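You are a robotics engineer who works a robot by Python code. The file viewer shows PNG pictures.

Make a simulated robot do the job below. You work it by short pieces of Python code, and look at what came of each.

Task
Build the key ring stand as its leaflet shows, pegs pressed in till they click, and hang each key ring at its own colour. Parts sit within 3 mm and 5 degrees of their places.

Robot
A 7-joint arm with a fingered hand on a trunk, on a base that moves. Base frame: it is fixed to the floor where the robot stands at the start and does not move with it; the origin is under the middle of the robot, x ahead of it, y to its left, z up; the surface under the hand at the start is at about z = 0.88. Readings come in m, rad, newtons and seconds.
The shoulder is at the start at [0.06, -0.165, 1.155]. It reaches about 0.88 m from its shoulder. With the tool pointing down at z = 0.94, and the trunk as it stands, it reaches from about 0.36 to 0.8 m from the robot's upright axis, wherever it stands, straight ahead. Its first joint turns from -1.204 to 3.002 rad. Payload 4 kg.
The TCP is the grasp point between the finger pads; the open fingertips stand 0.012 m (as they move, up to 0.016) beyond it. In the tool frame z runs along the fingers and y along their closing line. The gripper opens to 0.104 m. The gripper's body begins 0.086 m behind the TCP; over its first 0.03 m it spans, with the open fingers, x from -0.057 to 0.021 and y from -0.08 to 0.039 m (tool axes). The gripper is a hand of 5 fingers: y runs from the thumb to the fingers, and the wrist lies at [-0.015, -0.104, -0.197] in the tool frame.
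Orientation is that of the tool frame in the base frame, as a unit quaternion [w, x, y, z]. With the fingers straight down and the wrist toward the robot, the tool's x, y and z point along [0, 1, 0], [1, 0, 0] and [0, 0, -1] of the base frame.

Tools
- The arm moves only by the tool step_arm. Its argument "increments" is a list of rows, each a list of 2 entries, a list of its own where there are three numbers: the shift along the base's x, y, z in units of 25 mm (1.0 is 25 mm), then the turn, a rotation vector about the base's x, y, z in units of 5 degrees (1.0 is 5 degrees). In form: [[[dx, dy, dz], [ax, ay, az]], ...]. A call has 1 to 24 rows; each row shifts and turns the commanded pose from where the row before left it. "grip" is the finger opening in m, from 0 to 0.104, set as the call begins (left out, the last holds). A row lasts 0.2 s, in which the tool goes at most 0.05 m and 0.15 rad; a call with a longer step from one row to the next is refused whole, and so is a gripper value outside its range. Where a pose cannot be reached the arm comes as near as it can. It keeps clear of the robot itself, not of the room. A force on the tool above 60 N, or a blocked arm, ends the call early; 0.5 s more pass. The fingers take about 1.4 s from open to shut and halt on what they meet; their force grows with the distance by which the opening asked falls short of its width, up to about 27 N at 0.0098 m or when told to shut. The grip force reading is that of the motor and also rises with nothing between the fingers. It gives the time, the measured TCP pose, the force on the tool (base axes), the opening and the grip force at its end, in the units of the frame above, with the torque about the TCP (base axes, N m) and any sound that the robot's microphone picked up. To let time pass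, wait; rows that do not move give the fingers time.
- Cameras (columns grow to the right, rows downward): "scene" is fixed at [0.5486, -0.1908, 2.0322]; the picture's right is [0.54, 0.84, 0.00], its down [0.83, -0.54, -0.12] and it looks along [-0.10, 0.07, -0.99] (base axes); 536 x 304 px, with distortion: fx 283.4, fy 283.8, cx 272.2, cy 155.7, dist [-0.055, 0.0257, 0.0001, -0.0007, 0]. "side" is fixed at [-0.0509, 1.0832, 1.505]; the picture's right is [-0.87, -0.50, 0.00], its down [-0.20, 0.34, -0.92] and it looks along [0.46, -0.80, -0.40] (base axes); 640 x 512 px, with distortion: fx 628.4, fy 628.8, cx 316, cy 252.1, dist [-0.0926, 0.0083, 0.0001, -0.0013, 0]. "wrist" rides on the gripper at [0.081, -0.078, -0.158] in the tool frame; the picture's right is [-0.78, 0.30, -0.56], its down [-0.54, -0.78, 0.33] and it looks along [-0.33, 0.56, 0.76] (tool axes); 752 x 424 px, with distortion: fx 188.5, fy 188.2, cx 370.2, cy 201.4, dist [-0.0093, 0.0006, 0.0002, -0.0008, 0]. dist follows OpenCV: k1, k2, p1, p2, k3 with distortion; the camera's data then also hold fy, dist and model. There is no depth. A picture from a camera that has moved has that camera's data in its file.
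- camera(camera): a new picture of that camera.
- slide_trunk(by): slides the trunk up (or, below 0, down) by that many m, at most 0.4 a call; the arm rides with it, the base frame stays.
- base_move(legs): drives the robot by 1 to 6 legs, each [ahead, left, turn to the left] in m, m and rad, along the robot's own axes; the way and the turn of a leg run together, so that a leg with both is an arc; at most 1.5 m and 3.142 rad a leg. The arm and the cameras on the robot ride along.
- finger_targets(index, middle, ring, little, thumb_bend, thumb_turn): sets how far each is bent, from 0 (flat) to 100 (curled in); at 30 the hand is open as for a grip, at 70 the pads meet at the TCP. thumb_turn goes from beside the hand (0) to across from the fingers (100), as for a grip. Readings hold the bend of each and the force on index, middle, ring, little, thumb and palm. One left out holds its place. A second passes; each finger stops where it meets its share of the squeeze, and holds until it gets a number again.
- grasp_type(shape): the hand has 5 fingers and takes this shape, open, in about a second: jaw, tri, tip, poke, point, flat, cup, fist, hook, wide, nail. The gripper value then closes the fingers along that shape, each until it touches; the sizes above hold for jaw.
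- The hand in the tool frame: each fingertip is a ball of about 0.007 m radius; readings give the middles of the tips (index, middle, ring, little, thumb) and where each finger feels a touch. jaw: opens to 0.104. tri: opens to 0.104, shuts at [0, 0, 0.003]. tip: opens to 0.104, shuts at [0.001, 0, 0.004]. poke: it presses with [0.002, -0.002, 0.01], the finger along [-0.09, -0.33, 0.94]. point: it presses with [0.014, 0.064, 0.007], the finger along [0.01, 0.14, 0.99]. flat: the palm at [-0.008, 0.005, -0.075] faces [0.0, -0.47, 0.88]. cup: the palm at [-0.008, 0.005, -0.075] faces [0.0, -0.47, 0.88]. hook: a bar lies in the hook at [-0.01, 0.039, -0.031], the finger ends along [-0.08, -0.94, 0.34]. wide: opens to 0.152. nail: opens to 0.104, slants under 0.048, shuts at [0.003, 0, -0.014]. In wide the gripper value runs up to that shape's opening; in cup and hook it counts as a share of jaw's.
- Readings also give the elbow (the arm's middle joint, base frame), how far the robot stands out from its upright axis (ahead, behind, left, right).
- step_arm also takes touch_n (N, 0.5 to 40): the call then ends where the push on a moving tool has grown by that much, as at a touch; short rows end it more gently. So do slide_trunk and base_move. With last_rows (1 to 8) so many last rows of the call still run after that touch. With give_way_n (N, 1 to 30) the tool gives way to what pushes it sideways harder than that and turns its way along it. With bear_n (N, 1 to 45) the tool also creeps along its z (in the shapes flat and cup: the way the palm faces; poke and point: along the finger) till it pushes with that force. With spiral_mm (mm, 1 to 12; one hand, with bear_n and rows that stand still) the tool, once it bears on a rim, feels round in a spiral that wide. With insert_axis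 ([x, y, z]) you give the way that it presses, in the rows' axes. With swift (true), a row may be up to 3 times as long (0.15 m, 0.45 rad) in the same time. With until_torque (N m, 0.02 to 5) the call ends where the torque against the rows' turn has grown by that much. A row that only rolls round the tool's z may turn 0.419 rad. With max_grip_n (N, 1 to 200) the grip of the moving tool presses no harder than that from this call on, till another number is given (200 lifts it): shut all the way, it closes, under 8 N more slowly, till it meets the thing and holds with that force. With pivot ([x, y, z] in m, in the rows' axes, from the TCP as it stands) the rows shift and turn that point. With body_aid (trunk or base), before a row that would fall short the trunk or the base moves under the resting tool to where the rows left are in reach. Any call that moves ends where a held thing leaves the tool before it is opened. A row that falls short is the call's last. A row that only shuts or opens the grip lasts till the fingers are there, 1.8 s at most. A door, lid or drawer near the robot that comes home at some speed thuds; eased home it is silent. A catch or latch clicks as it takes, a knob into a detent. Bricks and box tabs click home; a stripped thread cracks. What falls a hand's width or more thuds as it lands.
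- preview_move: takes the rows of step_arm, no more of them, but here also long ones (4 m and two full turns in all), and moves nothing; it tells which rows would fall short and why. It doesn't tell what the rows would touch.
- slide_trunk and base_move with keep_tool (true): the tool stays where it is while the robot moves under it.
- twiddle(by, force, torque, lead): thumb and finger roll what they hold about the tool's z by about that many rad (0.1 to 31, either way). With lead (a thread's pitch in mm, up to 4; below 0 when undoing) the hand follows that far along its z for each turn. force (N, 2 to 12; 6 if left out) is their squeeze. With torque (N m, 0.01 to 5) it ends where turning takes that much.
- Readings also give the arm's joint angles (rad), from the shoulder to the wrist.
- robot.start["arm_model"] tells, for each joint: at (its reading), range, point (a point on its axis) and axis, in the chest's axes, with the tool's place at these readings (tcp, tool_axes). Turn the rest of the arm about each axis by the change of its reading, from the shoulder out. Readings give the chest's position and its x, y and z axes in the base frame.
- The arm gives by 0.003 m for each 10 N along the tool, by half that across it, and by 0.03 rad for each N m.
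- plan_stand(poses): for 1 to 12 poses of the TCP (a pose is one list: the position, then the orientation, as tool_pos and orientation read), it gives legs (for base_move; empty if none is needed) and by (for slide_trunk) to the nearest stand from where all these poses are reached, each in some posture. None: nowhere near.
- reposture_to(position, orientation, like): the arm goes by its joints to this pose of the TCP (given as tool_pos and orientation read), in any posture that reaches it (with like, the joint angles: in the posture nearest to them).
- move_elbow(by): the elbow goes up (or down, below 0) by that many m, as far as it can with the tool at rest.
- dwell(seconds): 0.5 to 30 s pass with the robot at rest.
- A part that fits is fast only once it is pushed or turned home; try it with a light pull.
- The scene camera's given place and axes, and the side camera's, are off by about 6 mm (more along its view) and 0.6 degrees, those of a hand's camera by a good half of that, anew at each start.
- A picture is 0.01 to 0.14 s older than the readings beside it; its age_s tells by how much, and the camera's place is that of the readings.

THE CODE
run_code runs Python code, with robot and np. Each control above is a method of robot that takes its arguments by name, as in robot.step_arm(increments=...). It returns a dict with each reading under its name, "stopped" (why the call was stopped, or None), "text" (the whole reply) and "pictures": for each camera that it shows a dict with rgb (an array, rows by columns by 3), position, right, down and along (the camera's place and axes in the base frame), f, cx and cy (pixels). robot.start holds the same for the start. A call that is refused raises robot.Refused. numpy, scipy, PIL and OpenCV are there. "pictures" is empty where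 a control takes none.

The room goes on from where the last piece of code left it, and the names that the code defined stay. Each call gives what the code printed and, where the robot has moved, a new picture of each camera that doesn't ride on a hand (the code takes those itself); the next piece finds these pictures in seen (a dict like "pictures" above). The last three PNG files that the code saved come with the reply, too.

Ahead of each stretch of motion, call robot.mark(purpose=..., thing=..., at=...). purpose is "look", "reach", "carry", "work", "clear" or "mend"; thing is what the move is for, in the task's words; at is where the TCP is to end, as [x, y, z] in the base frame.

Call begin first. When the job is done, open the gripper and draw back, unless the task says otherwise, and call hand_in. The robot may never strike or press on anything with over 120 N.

Request:
begin()

```text
The code runs in /workdir/runs/start0.
t: 0.0
tool_pos: [0.5224, -0.0071, 1.1128]
orientation: [-0.002, 0.707, 0.707, 0.0]
ft_force: [0.2, 0.6, 0.0]
moment: [-0.01, -0.01, 0.03]
width: 0.1035
grip_force: 0.1
shape: jaw
bend: [30.0, 30.0, 30.0, 30.0, 30.0, 97.0]
finger forces: [0.0, 0.0, 0.1, 0.0, 0.1, 0.0]
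fingertips: [[0.0064, 0.0581, 0.0042], [-0.0101, 0.059, 0.004], [-0.0283, 0.0589, -0.0003], [-0.0436, 0.057, -0.019], [0.0, -0.0595, 0.0024]]
joint angles: [1.62, 0.489, -1.136, 1.915, -2.037, 1.845, -1.897]
elbow: [0.3674, -0.308, 1.1769]
trunk travel left (down, up): [-0.65, 0.26]
robot x, y, heading: [0.0022, -0.0028, 0.008]
stands out: [0.598, 0.24, 0.24, 0.383]
chest position: [0.003, -0.0009, 1.1548]
chest axes: [[1.0, 0.0, -0.0028], [0.0, 1.0, 0.0018], [0.0028, -0.0018, 1.0]]
at 0 s; pictures: scene, side
```

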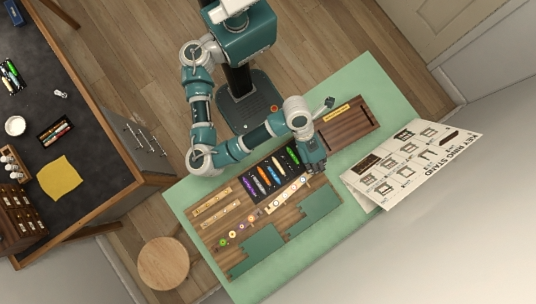

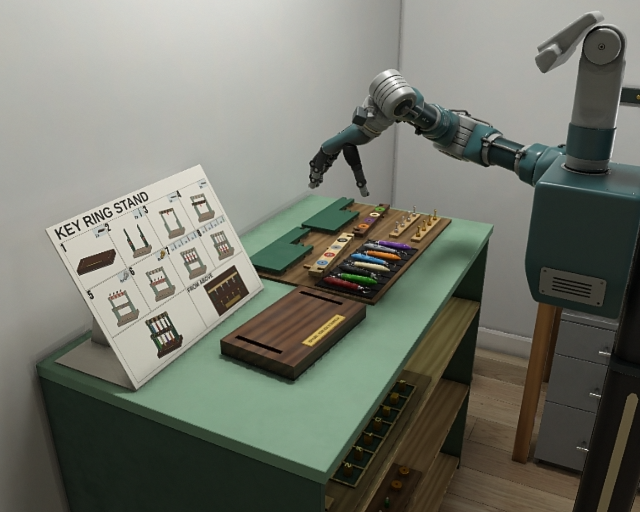

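```python
from PIL import Image
import cv2
print(robot.start.keys())
print(robot.start['arm_model'])
def save(p,name,scale=1,crop=None):
    a=p['rgb'] if isinstance(p,dict) else p
    if crop: a=a[crop[1]:crop[3],crop[0]:crop[2]]
    a=cv2.resize(a,None,fx=scale,fy=scale,interpolation=cv2.INTER_CUBIC)
    Image.fromarray(a).save(name)
r=robot.camera(camera='wrist'); w0=r['pictures']['wrist']
print({k:v for k,v in w0.items() if k!='rgb'})
save(w0,'w0.png',2)
s0=robot.start['pictures']['side']; c0=robot.start['pictures']['scene']
print({k:v for k,v in s0.items() if k!='rgb'})
save(s0,'s0.png',5,(35,155,275,400))
save(c0,'c0.png',5,(160,60,490,304))
```

```text
dict_keys(['stopped', 'text', 't', 'tool_pos', 'orientation', 'ft_force', 'moment', 'width', 'grip_force', 'shape', 'bend', 'finger forces', 'fingertips', 'joint angles', 'elbow', 'trunk travel left (down, up)', 'robot x, y, heading', 'stands out', 'chest position', 'chest axes', 'pictures', 'arm_model'])
{'at': [1.62001, 0.48834, -1.13534, 1.91445, -2.03593, 1.84481, -1.89787], 'range': [[-1.15192, 2.96706], [-0.40143, 2.56563], [-2.56563, 2.56563], [0.03491, 2.51327], [-2.86234, 2.86234], [-2.00713, 2.00713], [-3.00197, 3.00197]], 'point': [[0.0568, -0.0929, 0.0002], [0.0568, -0.1629, 0.0004], [0.1467, -0.2108, 0.0051], [0.3647, -0.3064, 0.0251], [0.3924, -0.2164, 0.0699], [0.4103, -0.0178, 0.157], [0.4436, -0.0179, 0.1132]], 'axis': [[0.0, -1.0, 0.0018], [0.0519, -0.0018, -0.9986], [0.8819, -0.4691, 0.0467], [-0.2447, -0.3708, 0.8959], [0.0823, 0.9127, 0.4003], [-0.7537, 0.3198, -0.5742], [0.6055, -0.002, -0.7958]], 'slides': [False, False, False, False, False, False, False], 'tcp': [0.5157, -0.0033, -0.0398], 'tool_axes': [[-0.0001, 1.0, -0.0026], [1.0, 0.0001, 0.0046], [0.0046, -0.0026, -1.0]]}
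{'position': array([0.4428, 0.0737, 1.2736]), 'right': array([ 0.2978, -0.7765,  0.5552]), 'down': array([-0.7776, -0.5348, -0.3308]), 'along': array([ 0.5538, -0.3333, -0.7631]), 'f': 188.5, 'cx': 370.2, 'cy': 201.4, 'fy': 188.2, 'dist': array([-0.0093,  0.0006,  0.0002, -0.0008,  0.    ]), 'model': 'radial', 'age_s': 0.118}
{'position': array([-0.0509,  1.0832,  1.505 ]), 'right': array([-0.8665, -0.4991,  0.    ]), 'down': array([-0.1985,  0.3446, -0.9175]), 'along': array([ 0.458 , -0.795 , -0.3977]), 'f': 628.4, 'cx': 316.0, 'cy': 252.1, 'fy': 628.8, 'dist': array([-0.0926,  0.0083,  0.0001, -0.0013,  0.    ]), 'model': 'radial', 'age_s': 0.107}
at 0 s; pictures: w0.png, s0.png, c0.png
```

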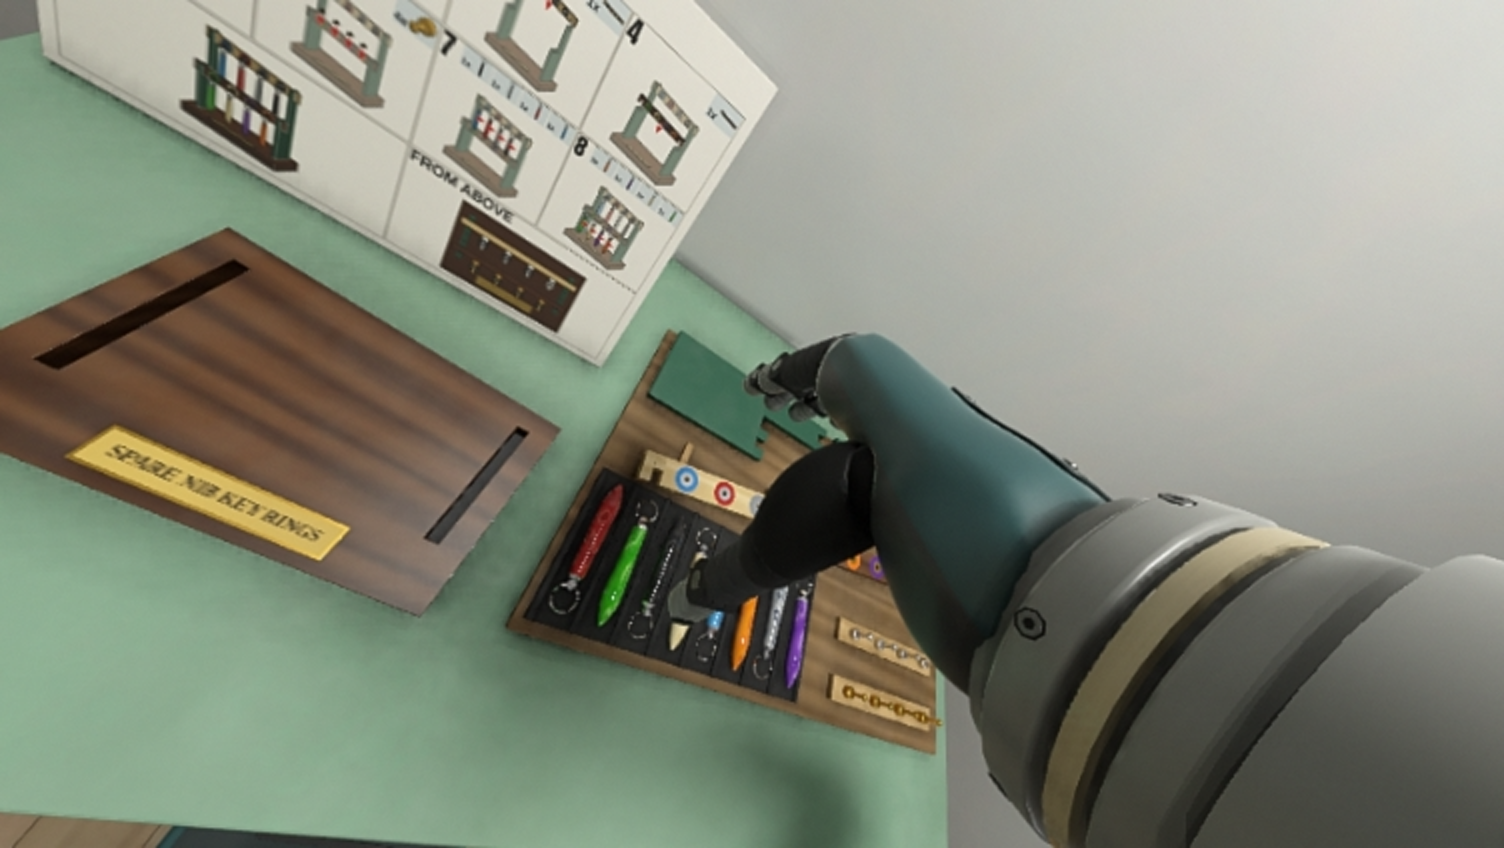

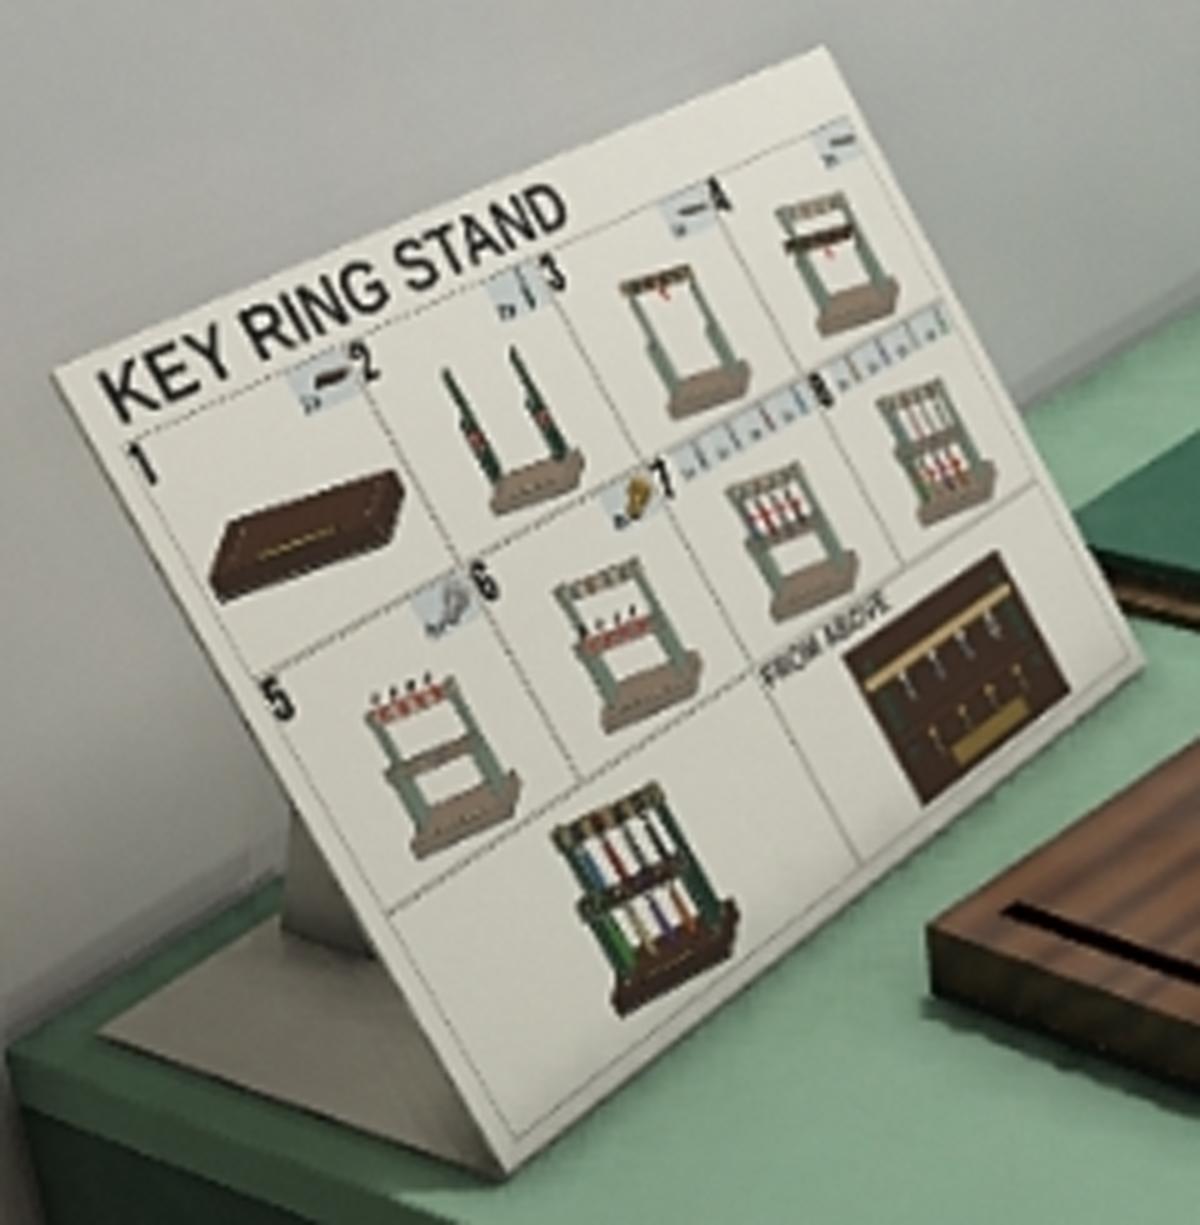

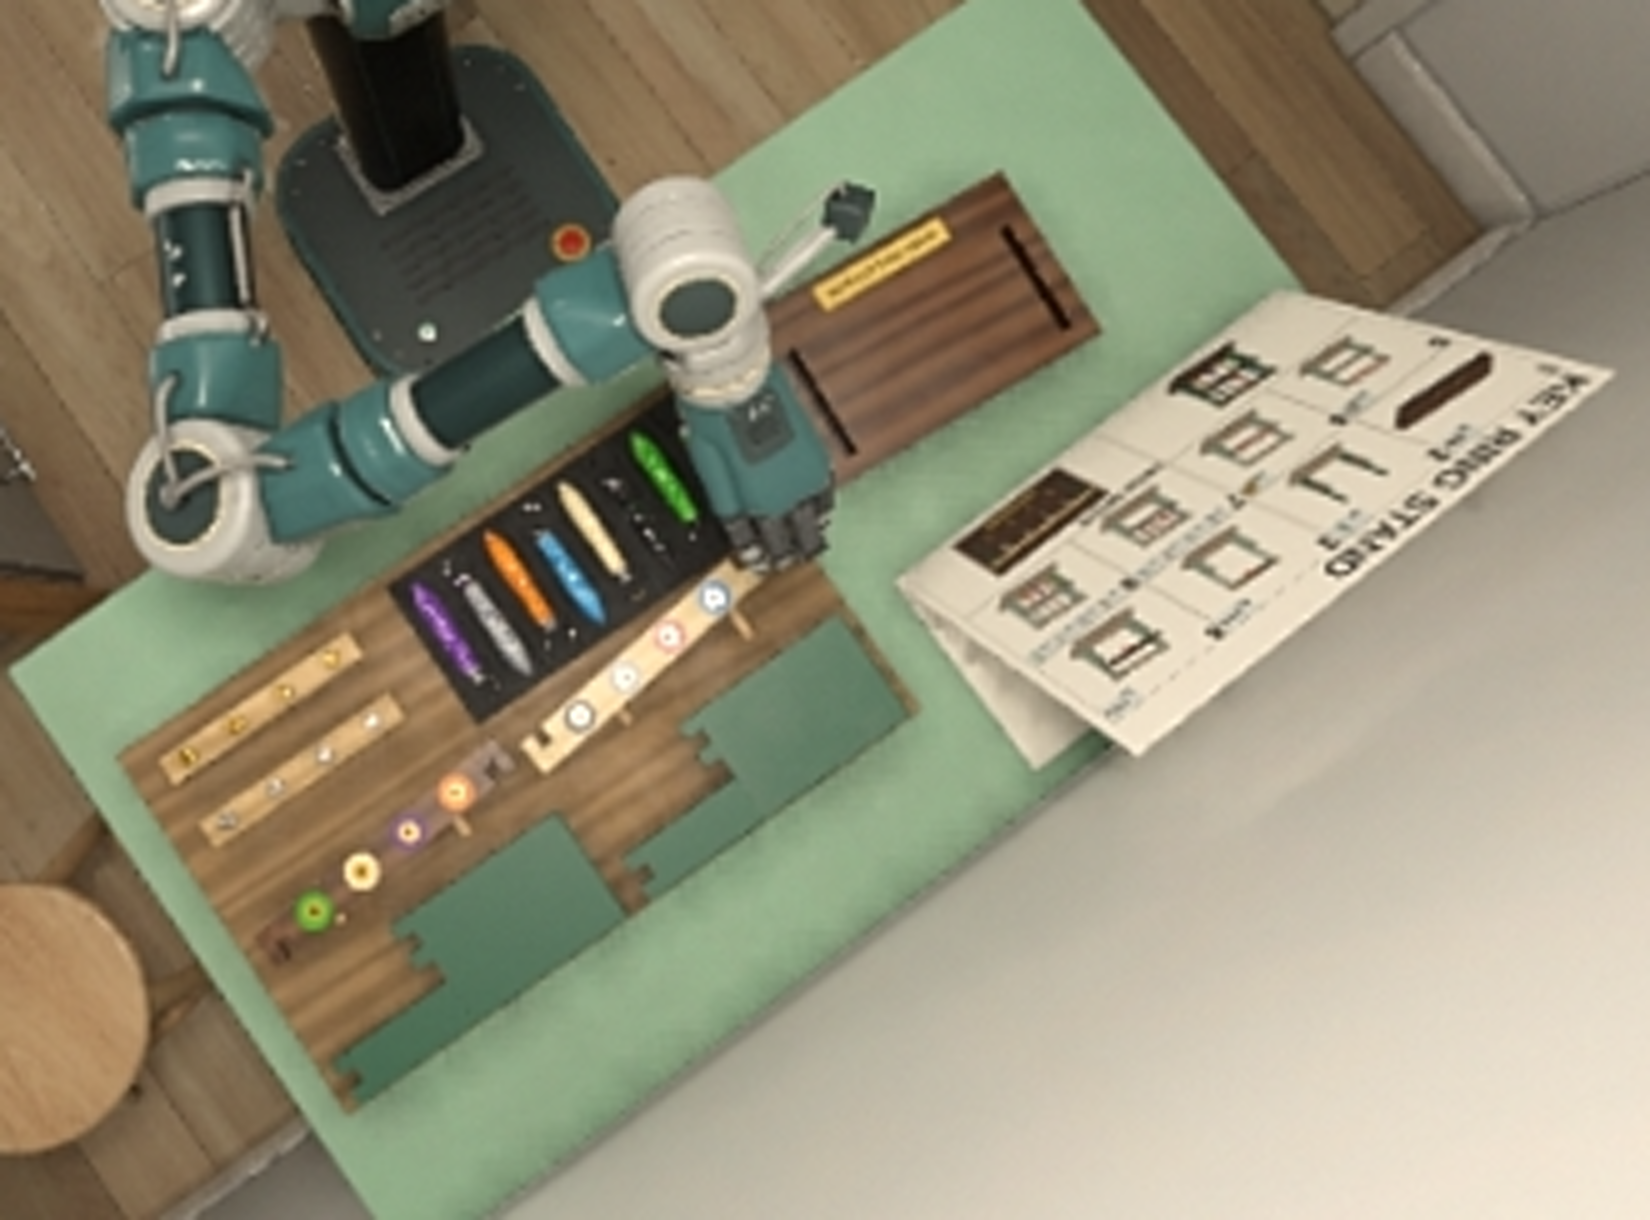

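```python
save(s0,'s1.png',6,(215,185,465,390))
save(w0,'w1.png',7,(245,150,480,385))
save(w0,'w2.png',5,(0,0,400,200))
```

```text
at 0 s; pictures: s1.png, w1.png, w2.png
```

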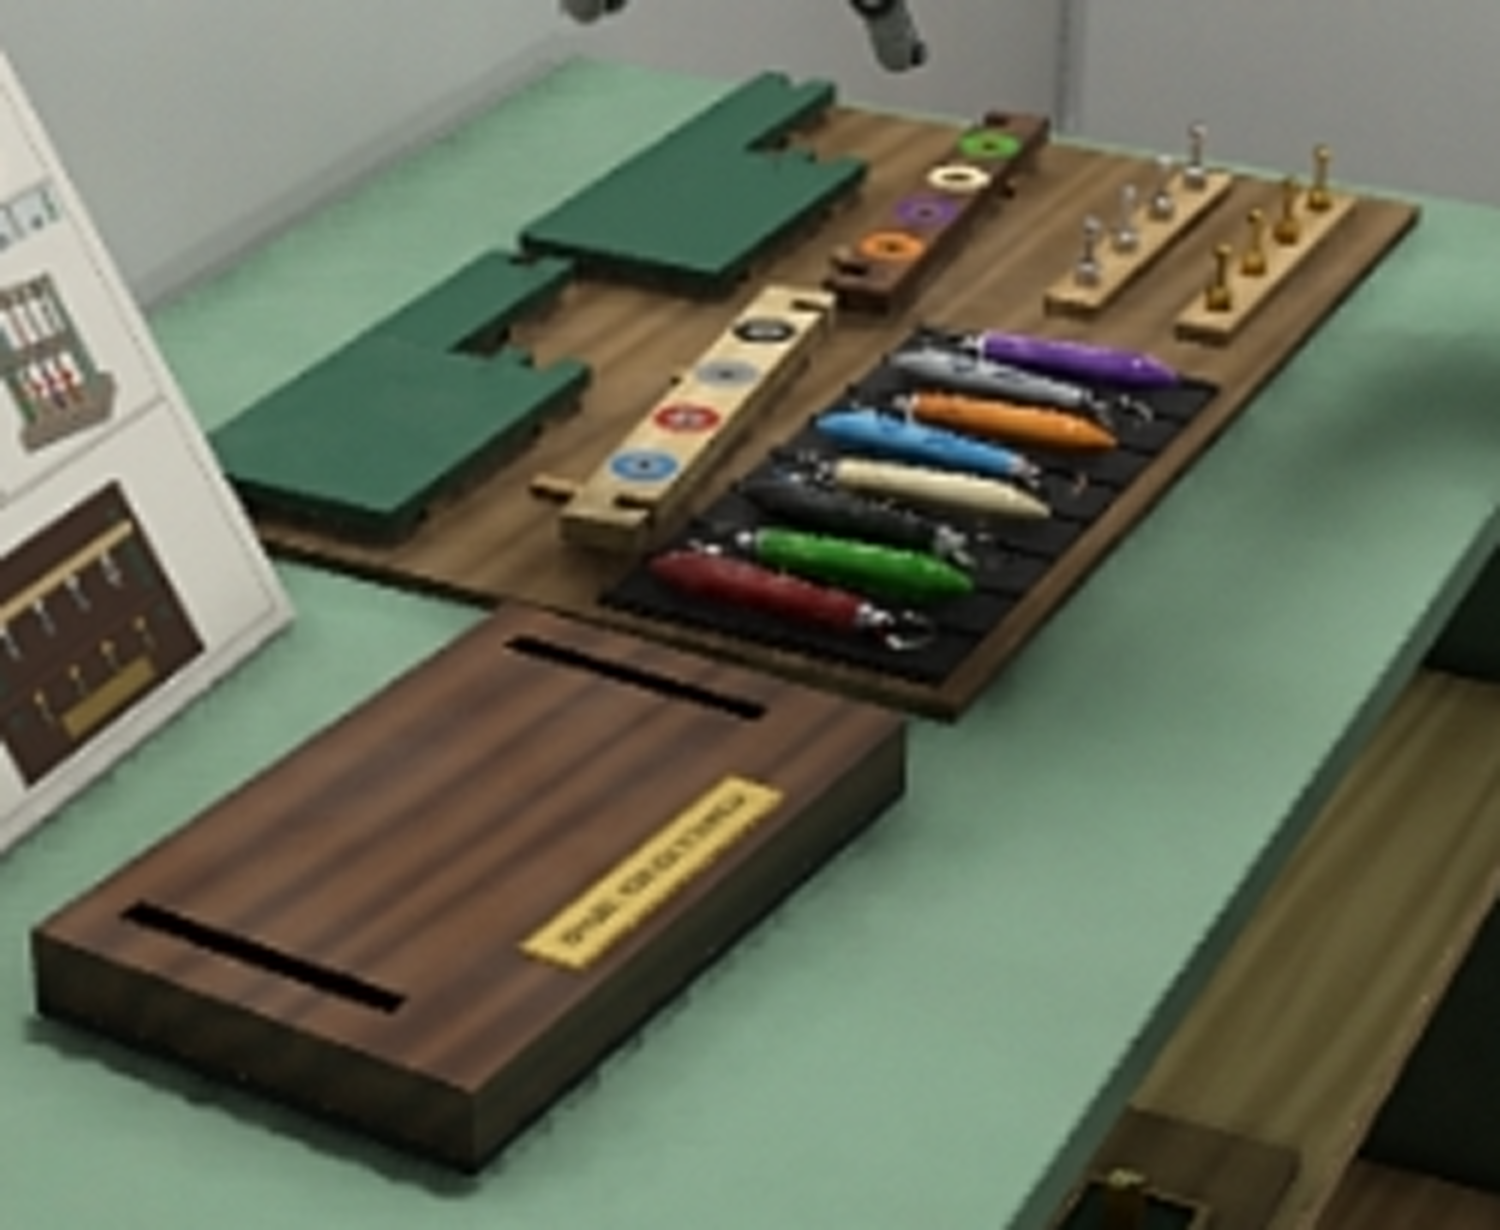

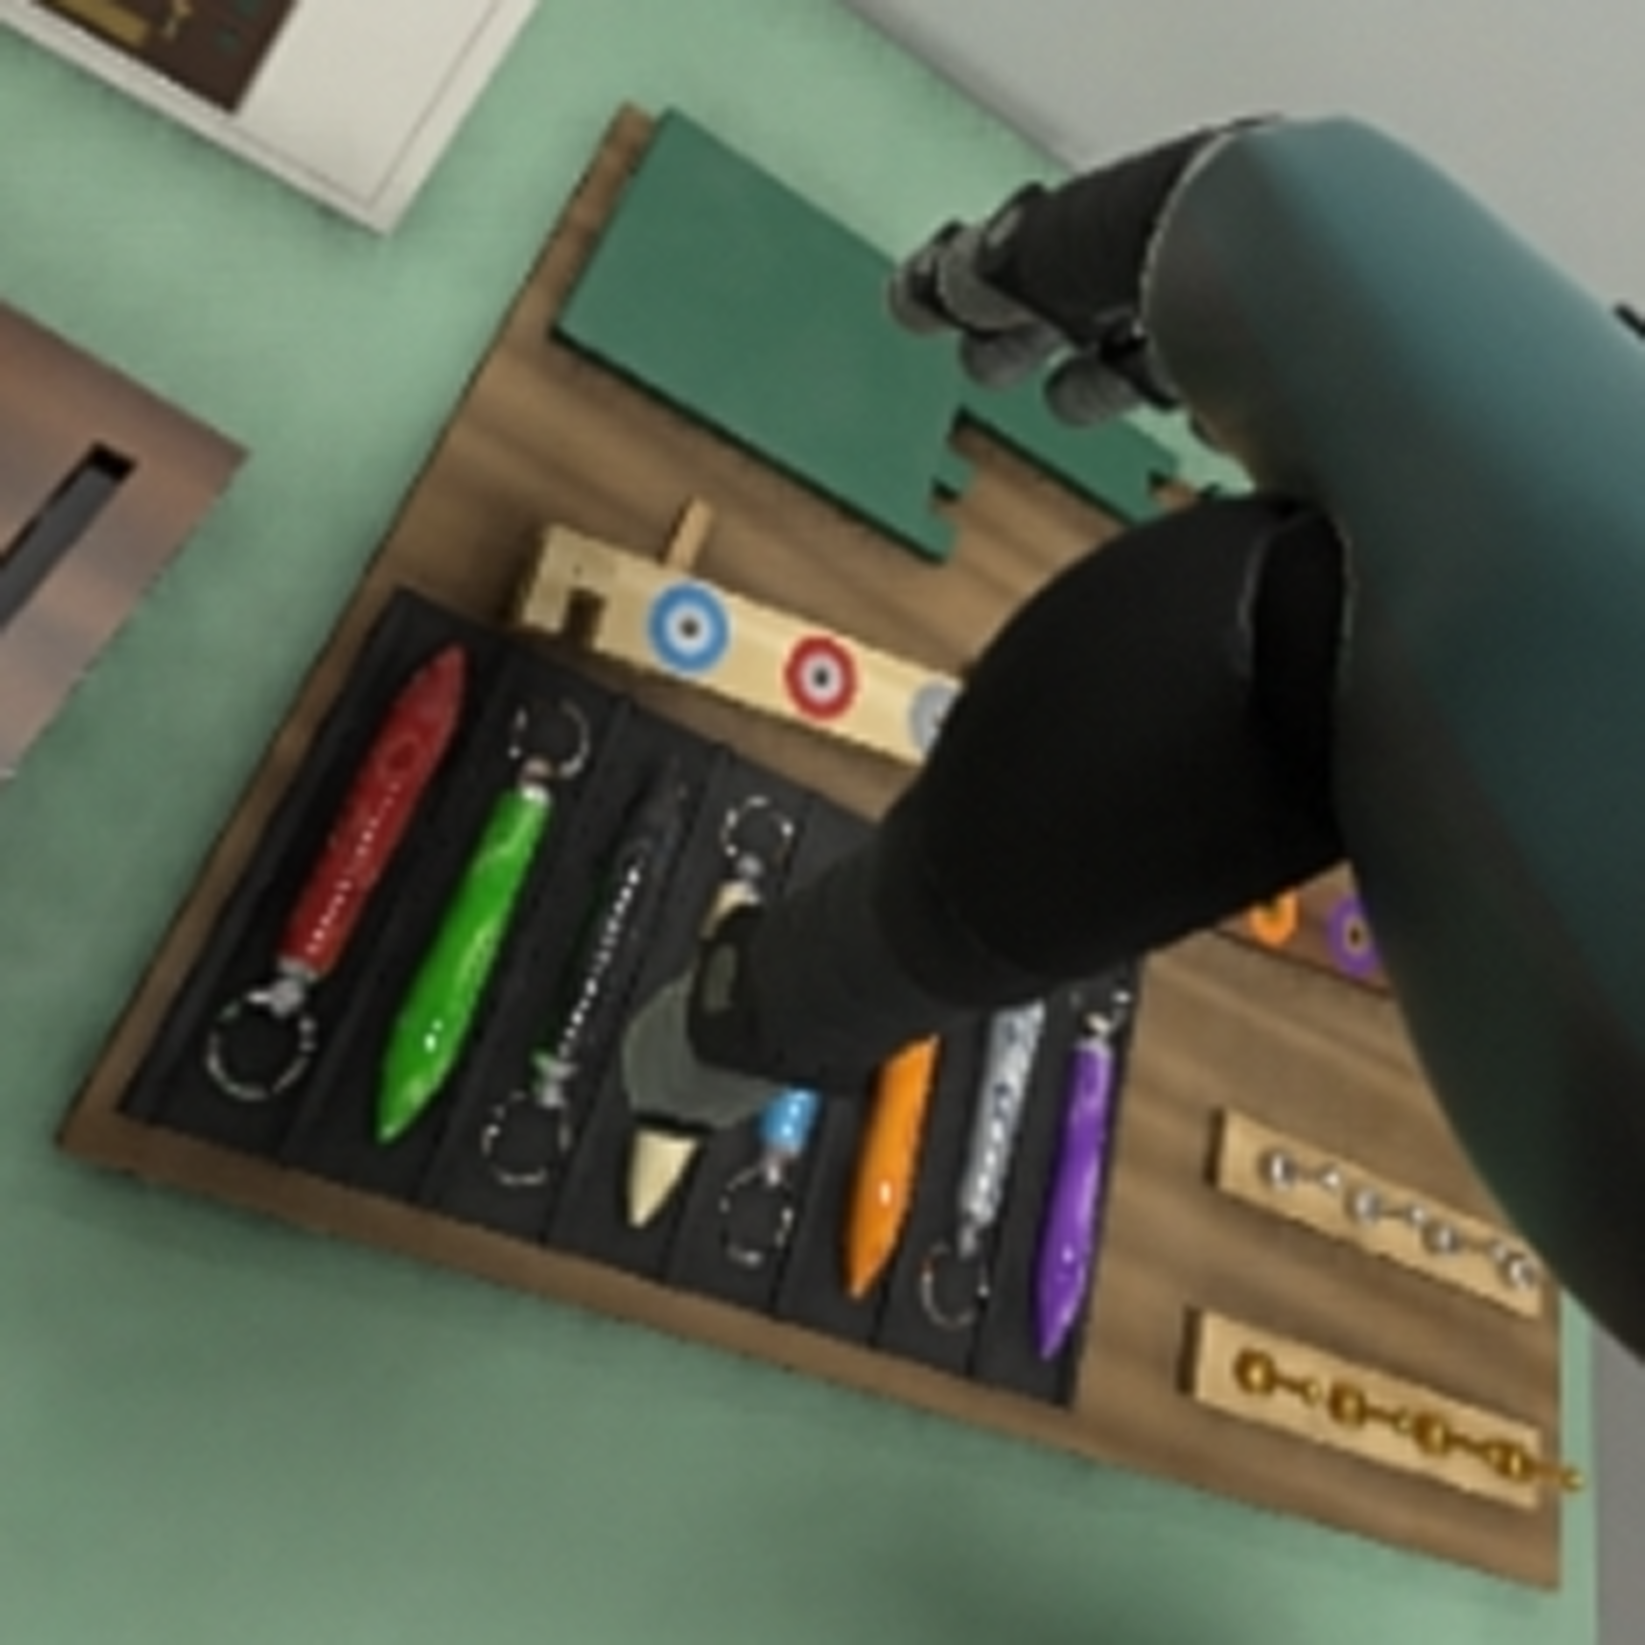

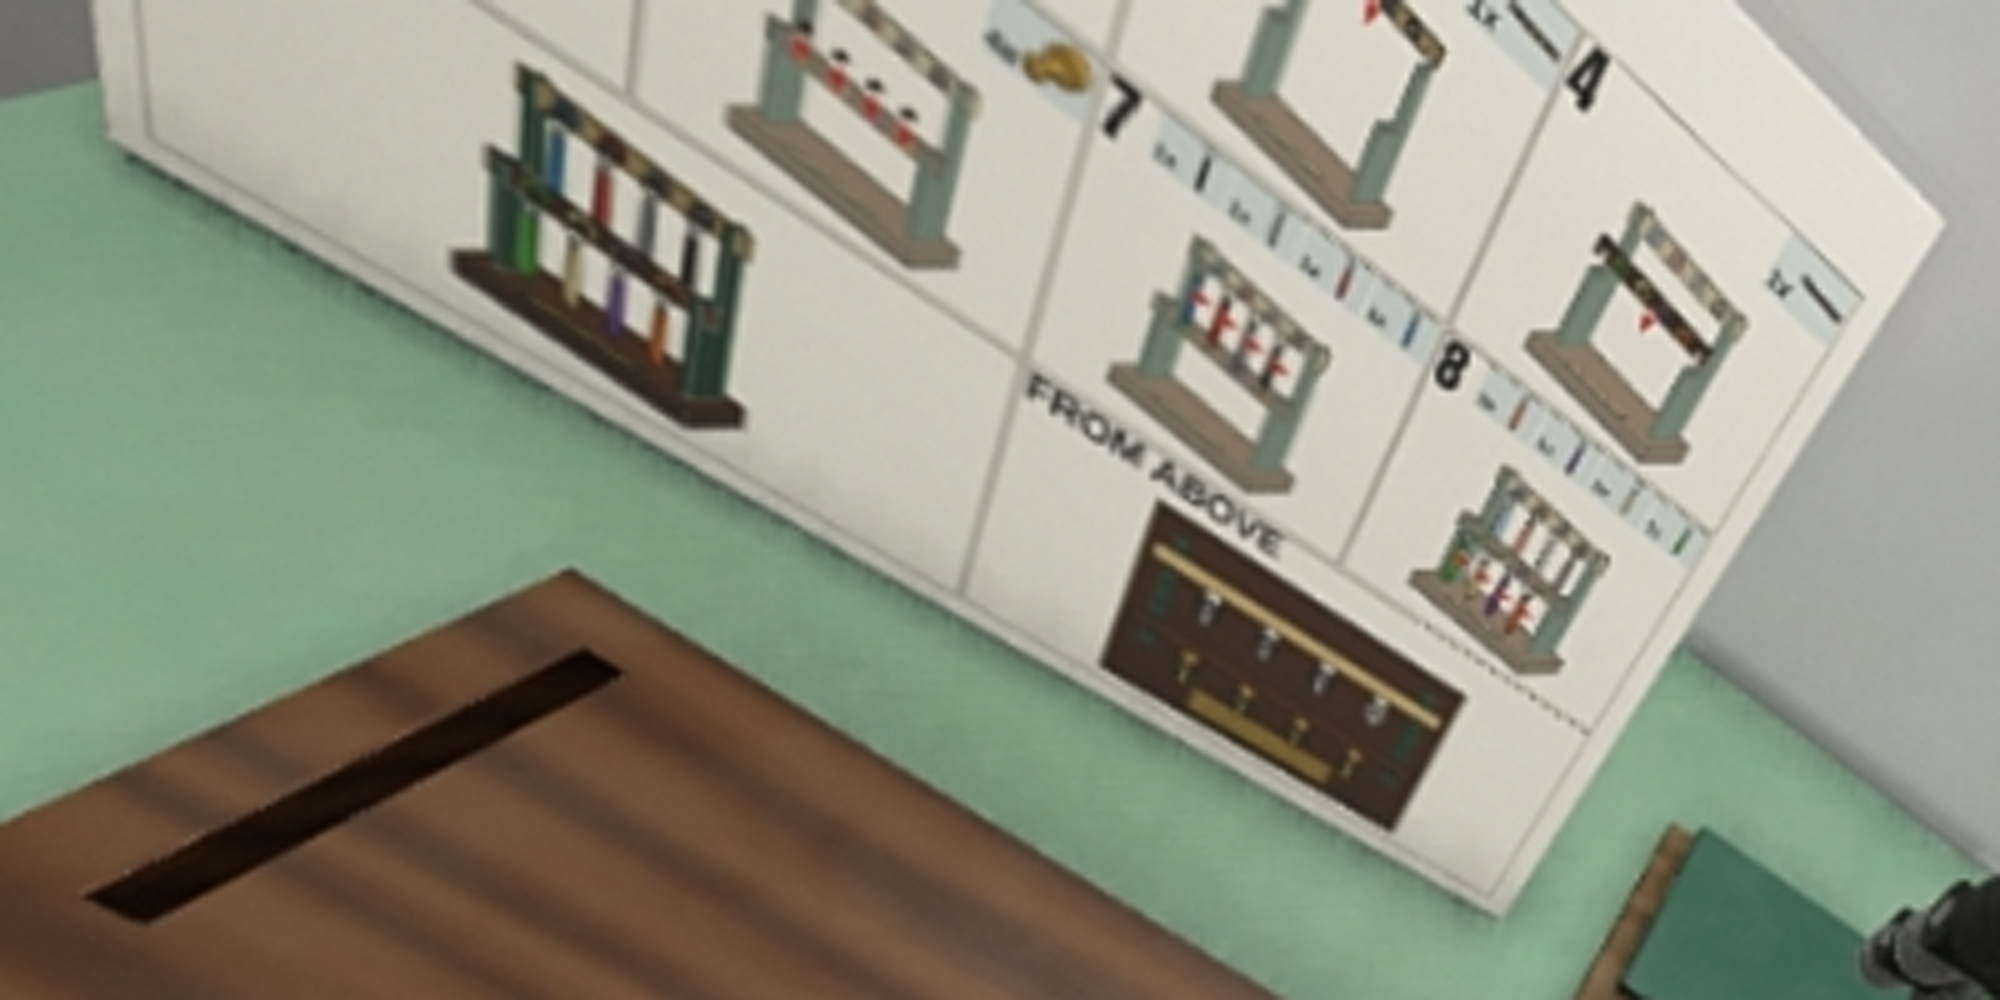

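```python
from scipy.spatial.transform import Rotation as Rot
from scipy.optimize import least_squares
import pickle
np.set_printoptions(precision=4,suppress=True,linewidth=160)
def camR(p):
    R=np.array([p['right'],p['down'],p['along']],float)
    U,S,Vt=np.linalg.svd(R); return U@Vt
def K(p): return np.array([[p['f'],0,p['cx']],[0,p.get('fy',p['f']),p['cy']],[0,0,1.]])
def proj(p,X):
    X=np.asarray(X,float); sh=X.shape[:-1]
    Y=(X.reshape(-1,3)-p['position'])@camR(p).T
    z=np.maximum(Y[:,2],1e-6)
    x=Y[:,0]/z;y=Y[:,1]/z;k1,k2,p1,p2,k3=p['dist']
    r2=x*x+y*y;d=1+k1*r2+k2*r2*r2+k3*r2**3
    xd=x*d+2*p1*x*y+p2*(r2+2*x*x);yd=y*d+p1*(r2+2*y*y)+2*p2*x*y
    return np.stack([p['f']*xd+p['cx'],p.get('fy',p['f'])*yd+p['cy']],-1).reshape(sh+(2,))
def ray(p,uv):
    n=cv2.undistortPointsIter(np.array([[uv]],float),K(p),np.array(p['dist'],float),None,None,(3,100,1e-10))[0,0]
    d=camR(p).T@np.array([n[0],n[1],1.]);return d/np.linalg.norm(d)
def onz(p,uv,z):
    d=ray(p,uv);return p['position']+d*(z-p['position'][2])/d[2]
def onplane(p,uv,P0,n):
    d=ray(p,uv);return p['position']+d*np.dot(np.array(P0)-p['position'],n)/np.dot(d,n)
def tri(obs):
    A=np.zeros((3,3));b=np.zeros(3)
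    for p,uv in obs:
        d=ray(p,uv);M=np.eye(3)-np.outer(d,d);A+=M;b+=M@p['position']
    X=np.linalg.solve(A,b)
    return X,[np.round(proj(p,X)-uv,1) for p,uv in obs]
def rect(p,O,ex,ey,ur,vr,res=0.0005,grid=0.02,name=None,lab=True):
    # image columns along ex, rows along ey
    us=np.arange(ur[0],ur[1],res);vs=np.arange(vr[0],vr[1],res)
    U,V=np.meshgrid(us,vs)
    X=np.array(O)+U[...,None]*np.array(ex)+V[...,None]*np.array(ey)
    uv=proj(p,X).astype(np.float32)
    im=cv2.remap(p['rgb'],uv[...,0],uv[...,1],cv2.INTER_CUBIC)
    if grid:
        ov=im.copy()
        for u in np.arange(np.ceil(ur[0]/grid)*grid,ur[1],grid):
            c=int(round((u-ur[0])/res));cv2.line(ov,(c,0),(c,im.shape[0]),(255,255,255),1)
        for v in np.arange(np.ceil(vr[0]/grid)*grid,vr[1],grid):
            c=int(round((v-vr[0])/res));cv2.line(ov,(0,c),(im.shape[1],c),(255,255,255),1)
        im=cv2.addWeighted(ov,0.25,im,0.75,0)
        for u in np.arange(np.ceil(ur[0]/grid)*grid,ur[1],grid):
            c=int(round((u-ur[0])/res));cv2.putText(im,'%d'%round(u*1000),(c+2,12),0,0.4,(255,255,0),1)
        for v in np.arange(np.ceil(vr[0]/grid)*grid,vr[1],grid):
            c=int(round((v-vr[0])/res));cv2.putText(im,'%d'%round(v*1000),(2,c-2),0,0.4,(255,255,0),1)
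    if name: Image.fromarray(im).save(name)
    return im
def top(p,z,xr,yr,res=0.0005,grid=0.02,name=None):
    # columns = +y (left of robot at right), rows = +x  (a view from the far side)
    return rect(p,[0,0,z],[0,1,0],[1,0,0],yr,xr,res,grid,name)
top(c0,0.90,(0.3,0.85),(-0.55,0.55),0.0006,0.05,'a.png')
top(s0,0.90,(0.3,0.85),(-0.55,0.55),0.0006,0.05,'b.png')
top(w0,0.90,(0.3,0.85),(-0.55,0.55),0.0006,0.05,'c.png')
```

```text
at 0 s; pictures: a.png, b.png, c.png
```

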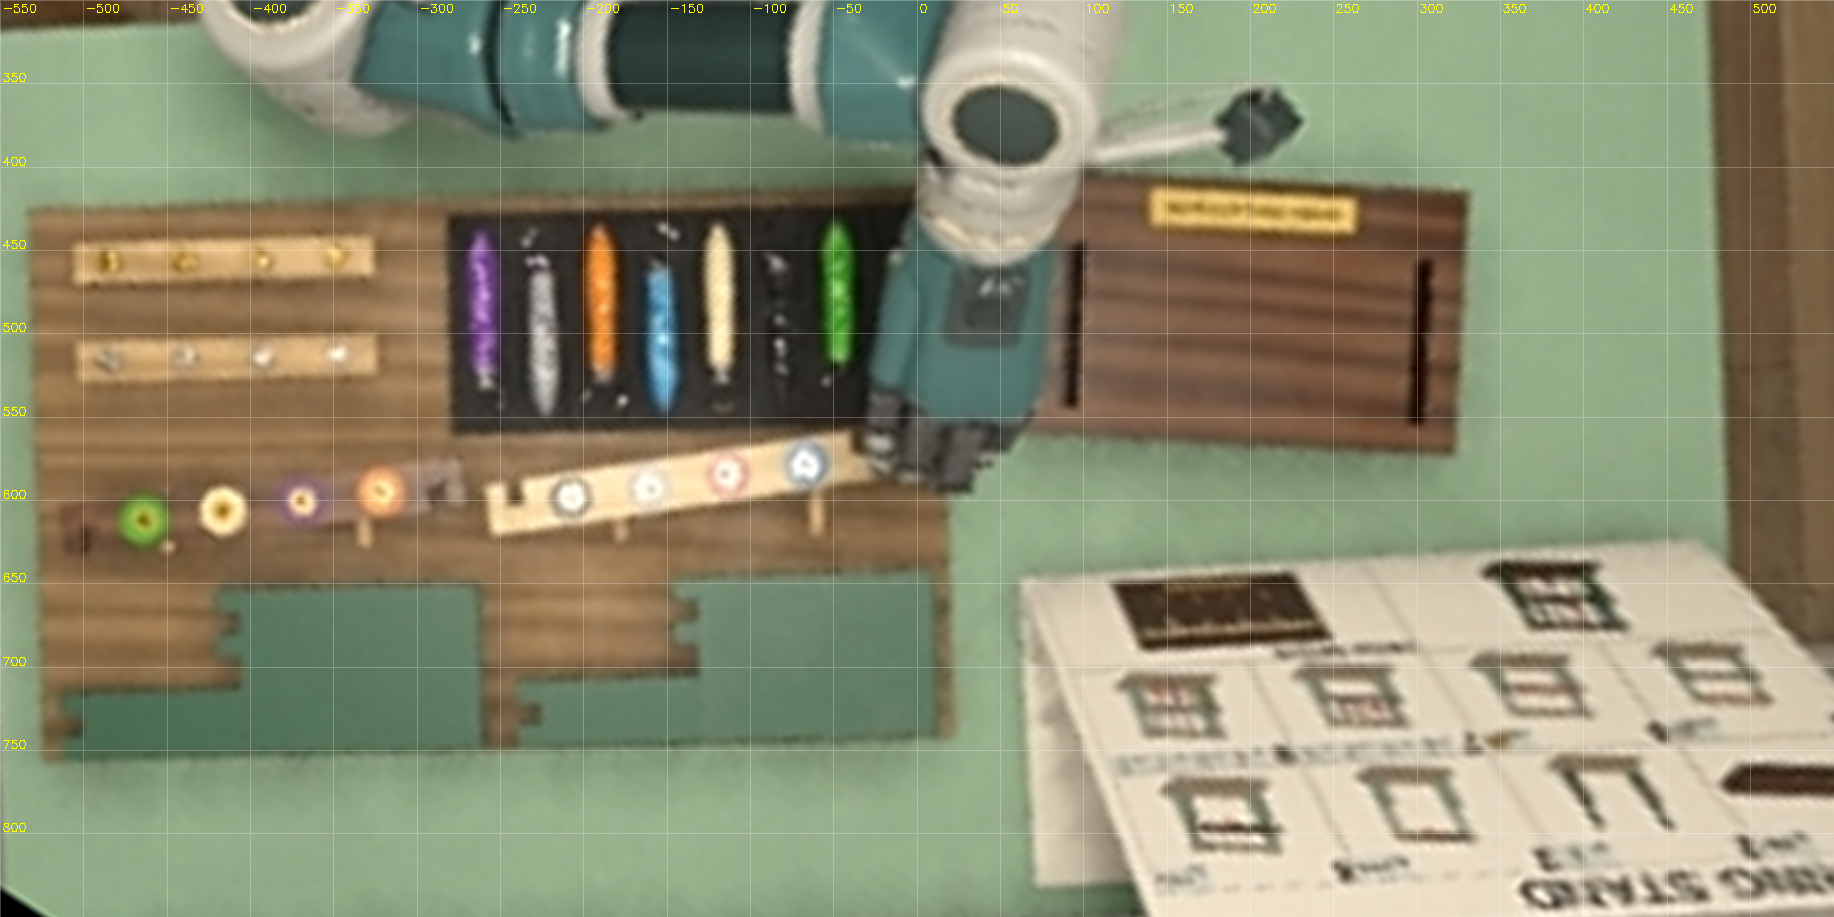

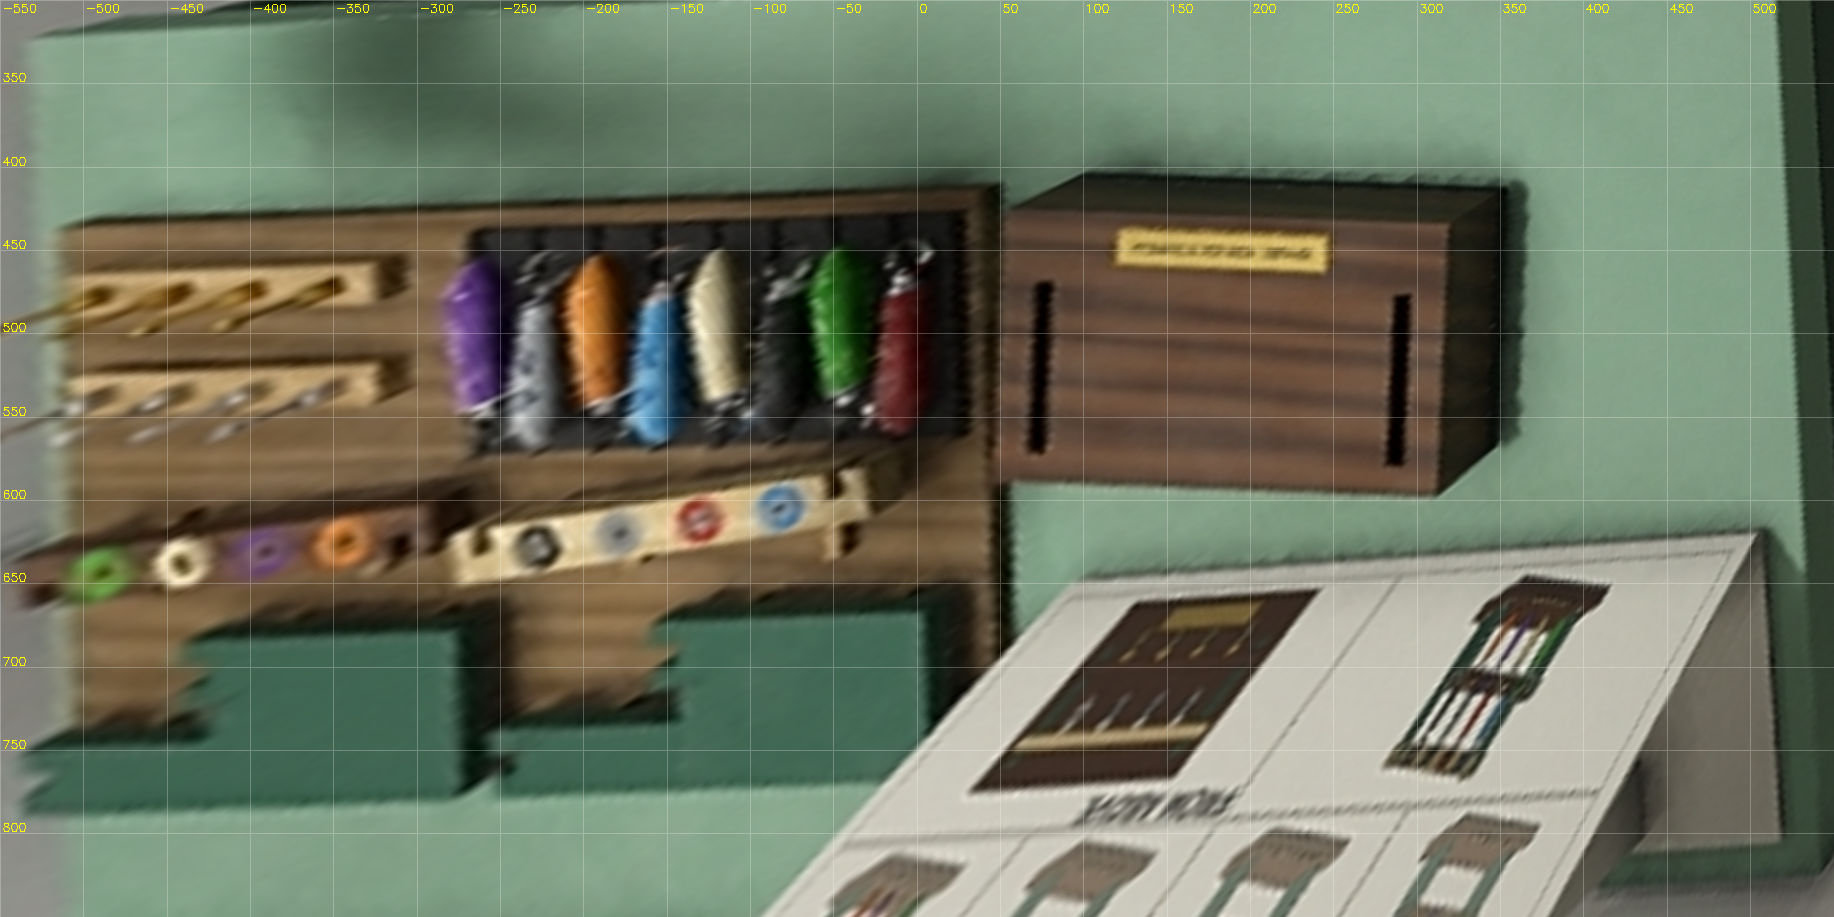

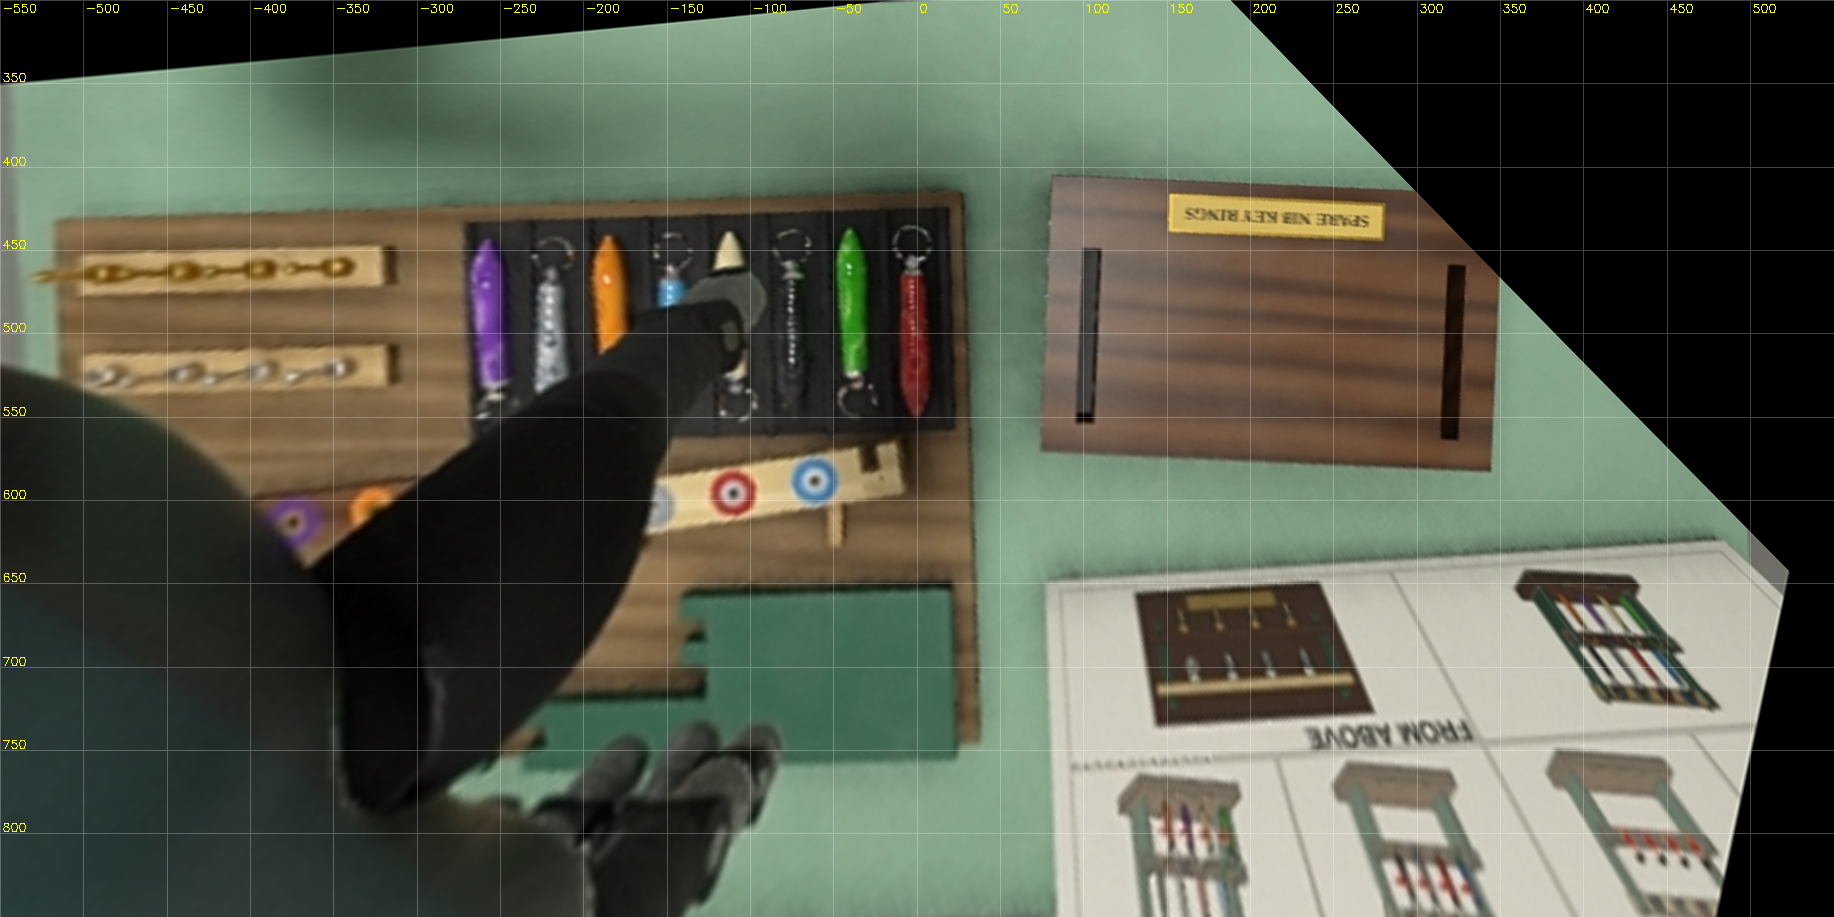

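```python
import time
def Z(uv,scale,org): return np.array([(uv[0]+.5)/scale-.5+org[0],(uv[1]+.5)/scale-.5+org[1]])
sL=lambda uv:Z(uv,5,(35,155)); cL=lambda uv:Z(uv,5,(160,60))
cor={'TL':((52,372),(1614,372)),'TR':((824,44),(1138,754)),'BR':((1146,668),(897,581)),'BL':((507,1176),(1283,290))}
LF={}
for k,(a,b) in cor.items():
    LF[k],e=tri([(s0,sL(a)),(c0,cL(b))]);print(k,LF[k],e)
ex=LF['TR']-LF['TL'];W=np.linalg.norm(ex);ex/=W
ey=LF['BL']-LF['TL'];H=np.linalg.norm(ey);ey/=H
print(W,H,ex,ey)
# average several frames against grain
def avg(cam,n=6):
    ps=[robot.camera(camera=cam)['pictures'][cam] for i in range(n)]
    p=dict(ps[-1]);p['rgb']=np.mean([q['rgb'].astype(float) for q in ps],0).round().astype(np.uint8);return p
s0=avg('side');c0=avg('scene');w0=avg('wrist')
rect(s0,LF['TL'],ex,ey,(-0.01,W+0.01),(-0.01,H+0.01),0.00027,0,'a.png')
rect(w0,LF['TL'],ex,ey,(-0.01,W+0.01),(-0.01,H+0.01),0.00027,0,'b.png')
print(robot.camera(camera='wrist')['text'])
```

```text
TL [0.7813 0.4944 1.1397] [array([5.2, 2.6]), array([3.3, 0.3])]
TR [0.8048 0.0795 1.1457] [array([3.7, 1.3]), array([2.6, 1. ])]
BR [0.6557 0.0711 0.8846] [array([3.3, 0.6]), array([1.7, 0.8])]
BL [0.6324 0.4864 0.8815] [array([3.3, 0.9]), array([1.4, 0.4])]
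0.41557357028422676 0.29816591935862813 [ 0.0566 -0.9983  0.0144] [-0.4993 -0.0266 -0.866 ]
taken
at 0 s; pictures: a.png, b.png
```

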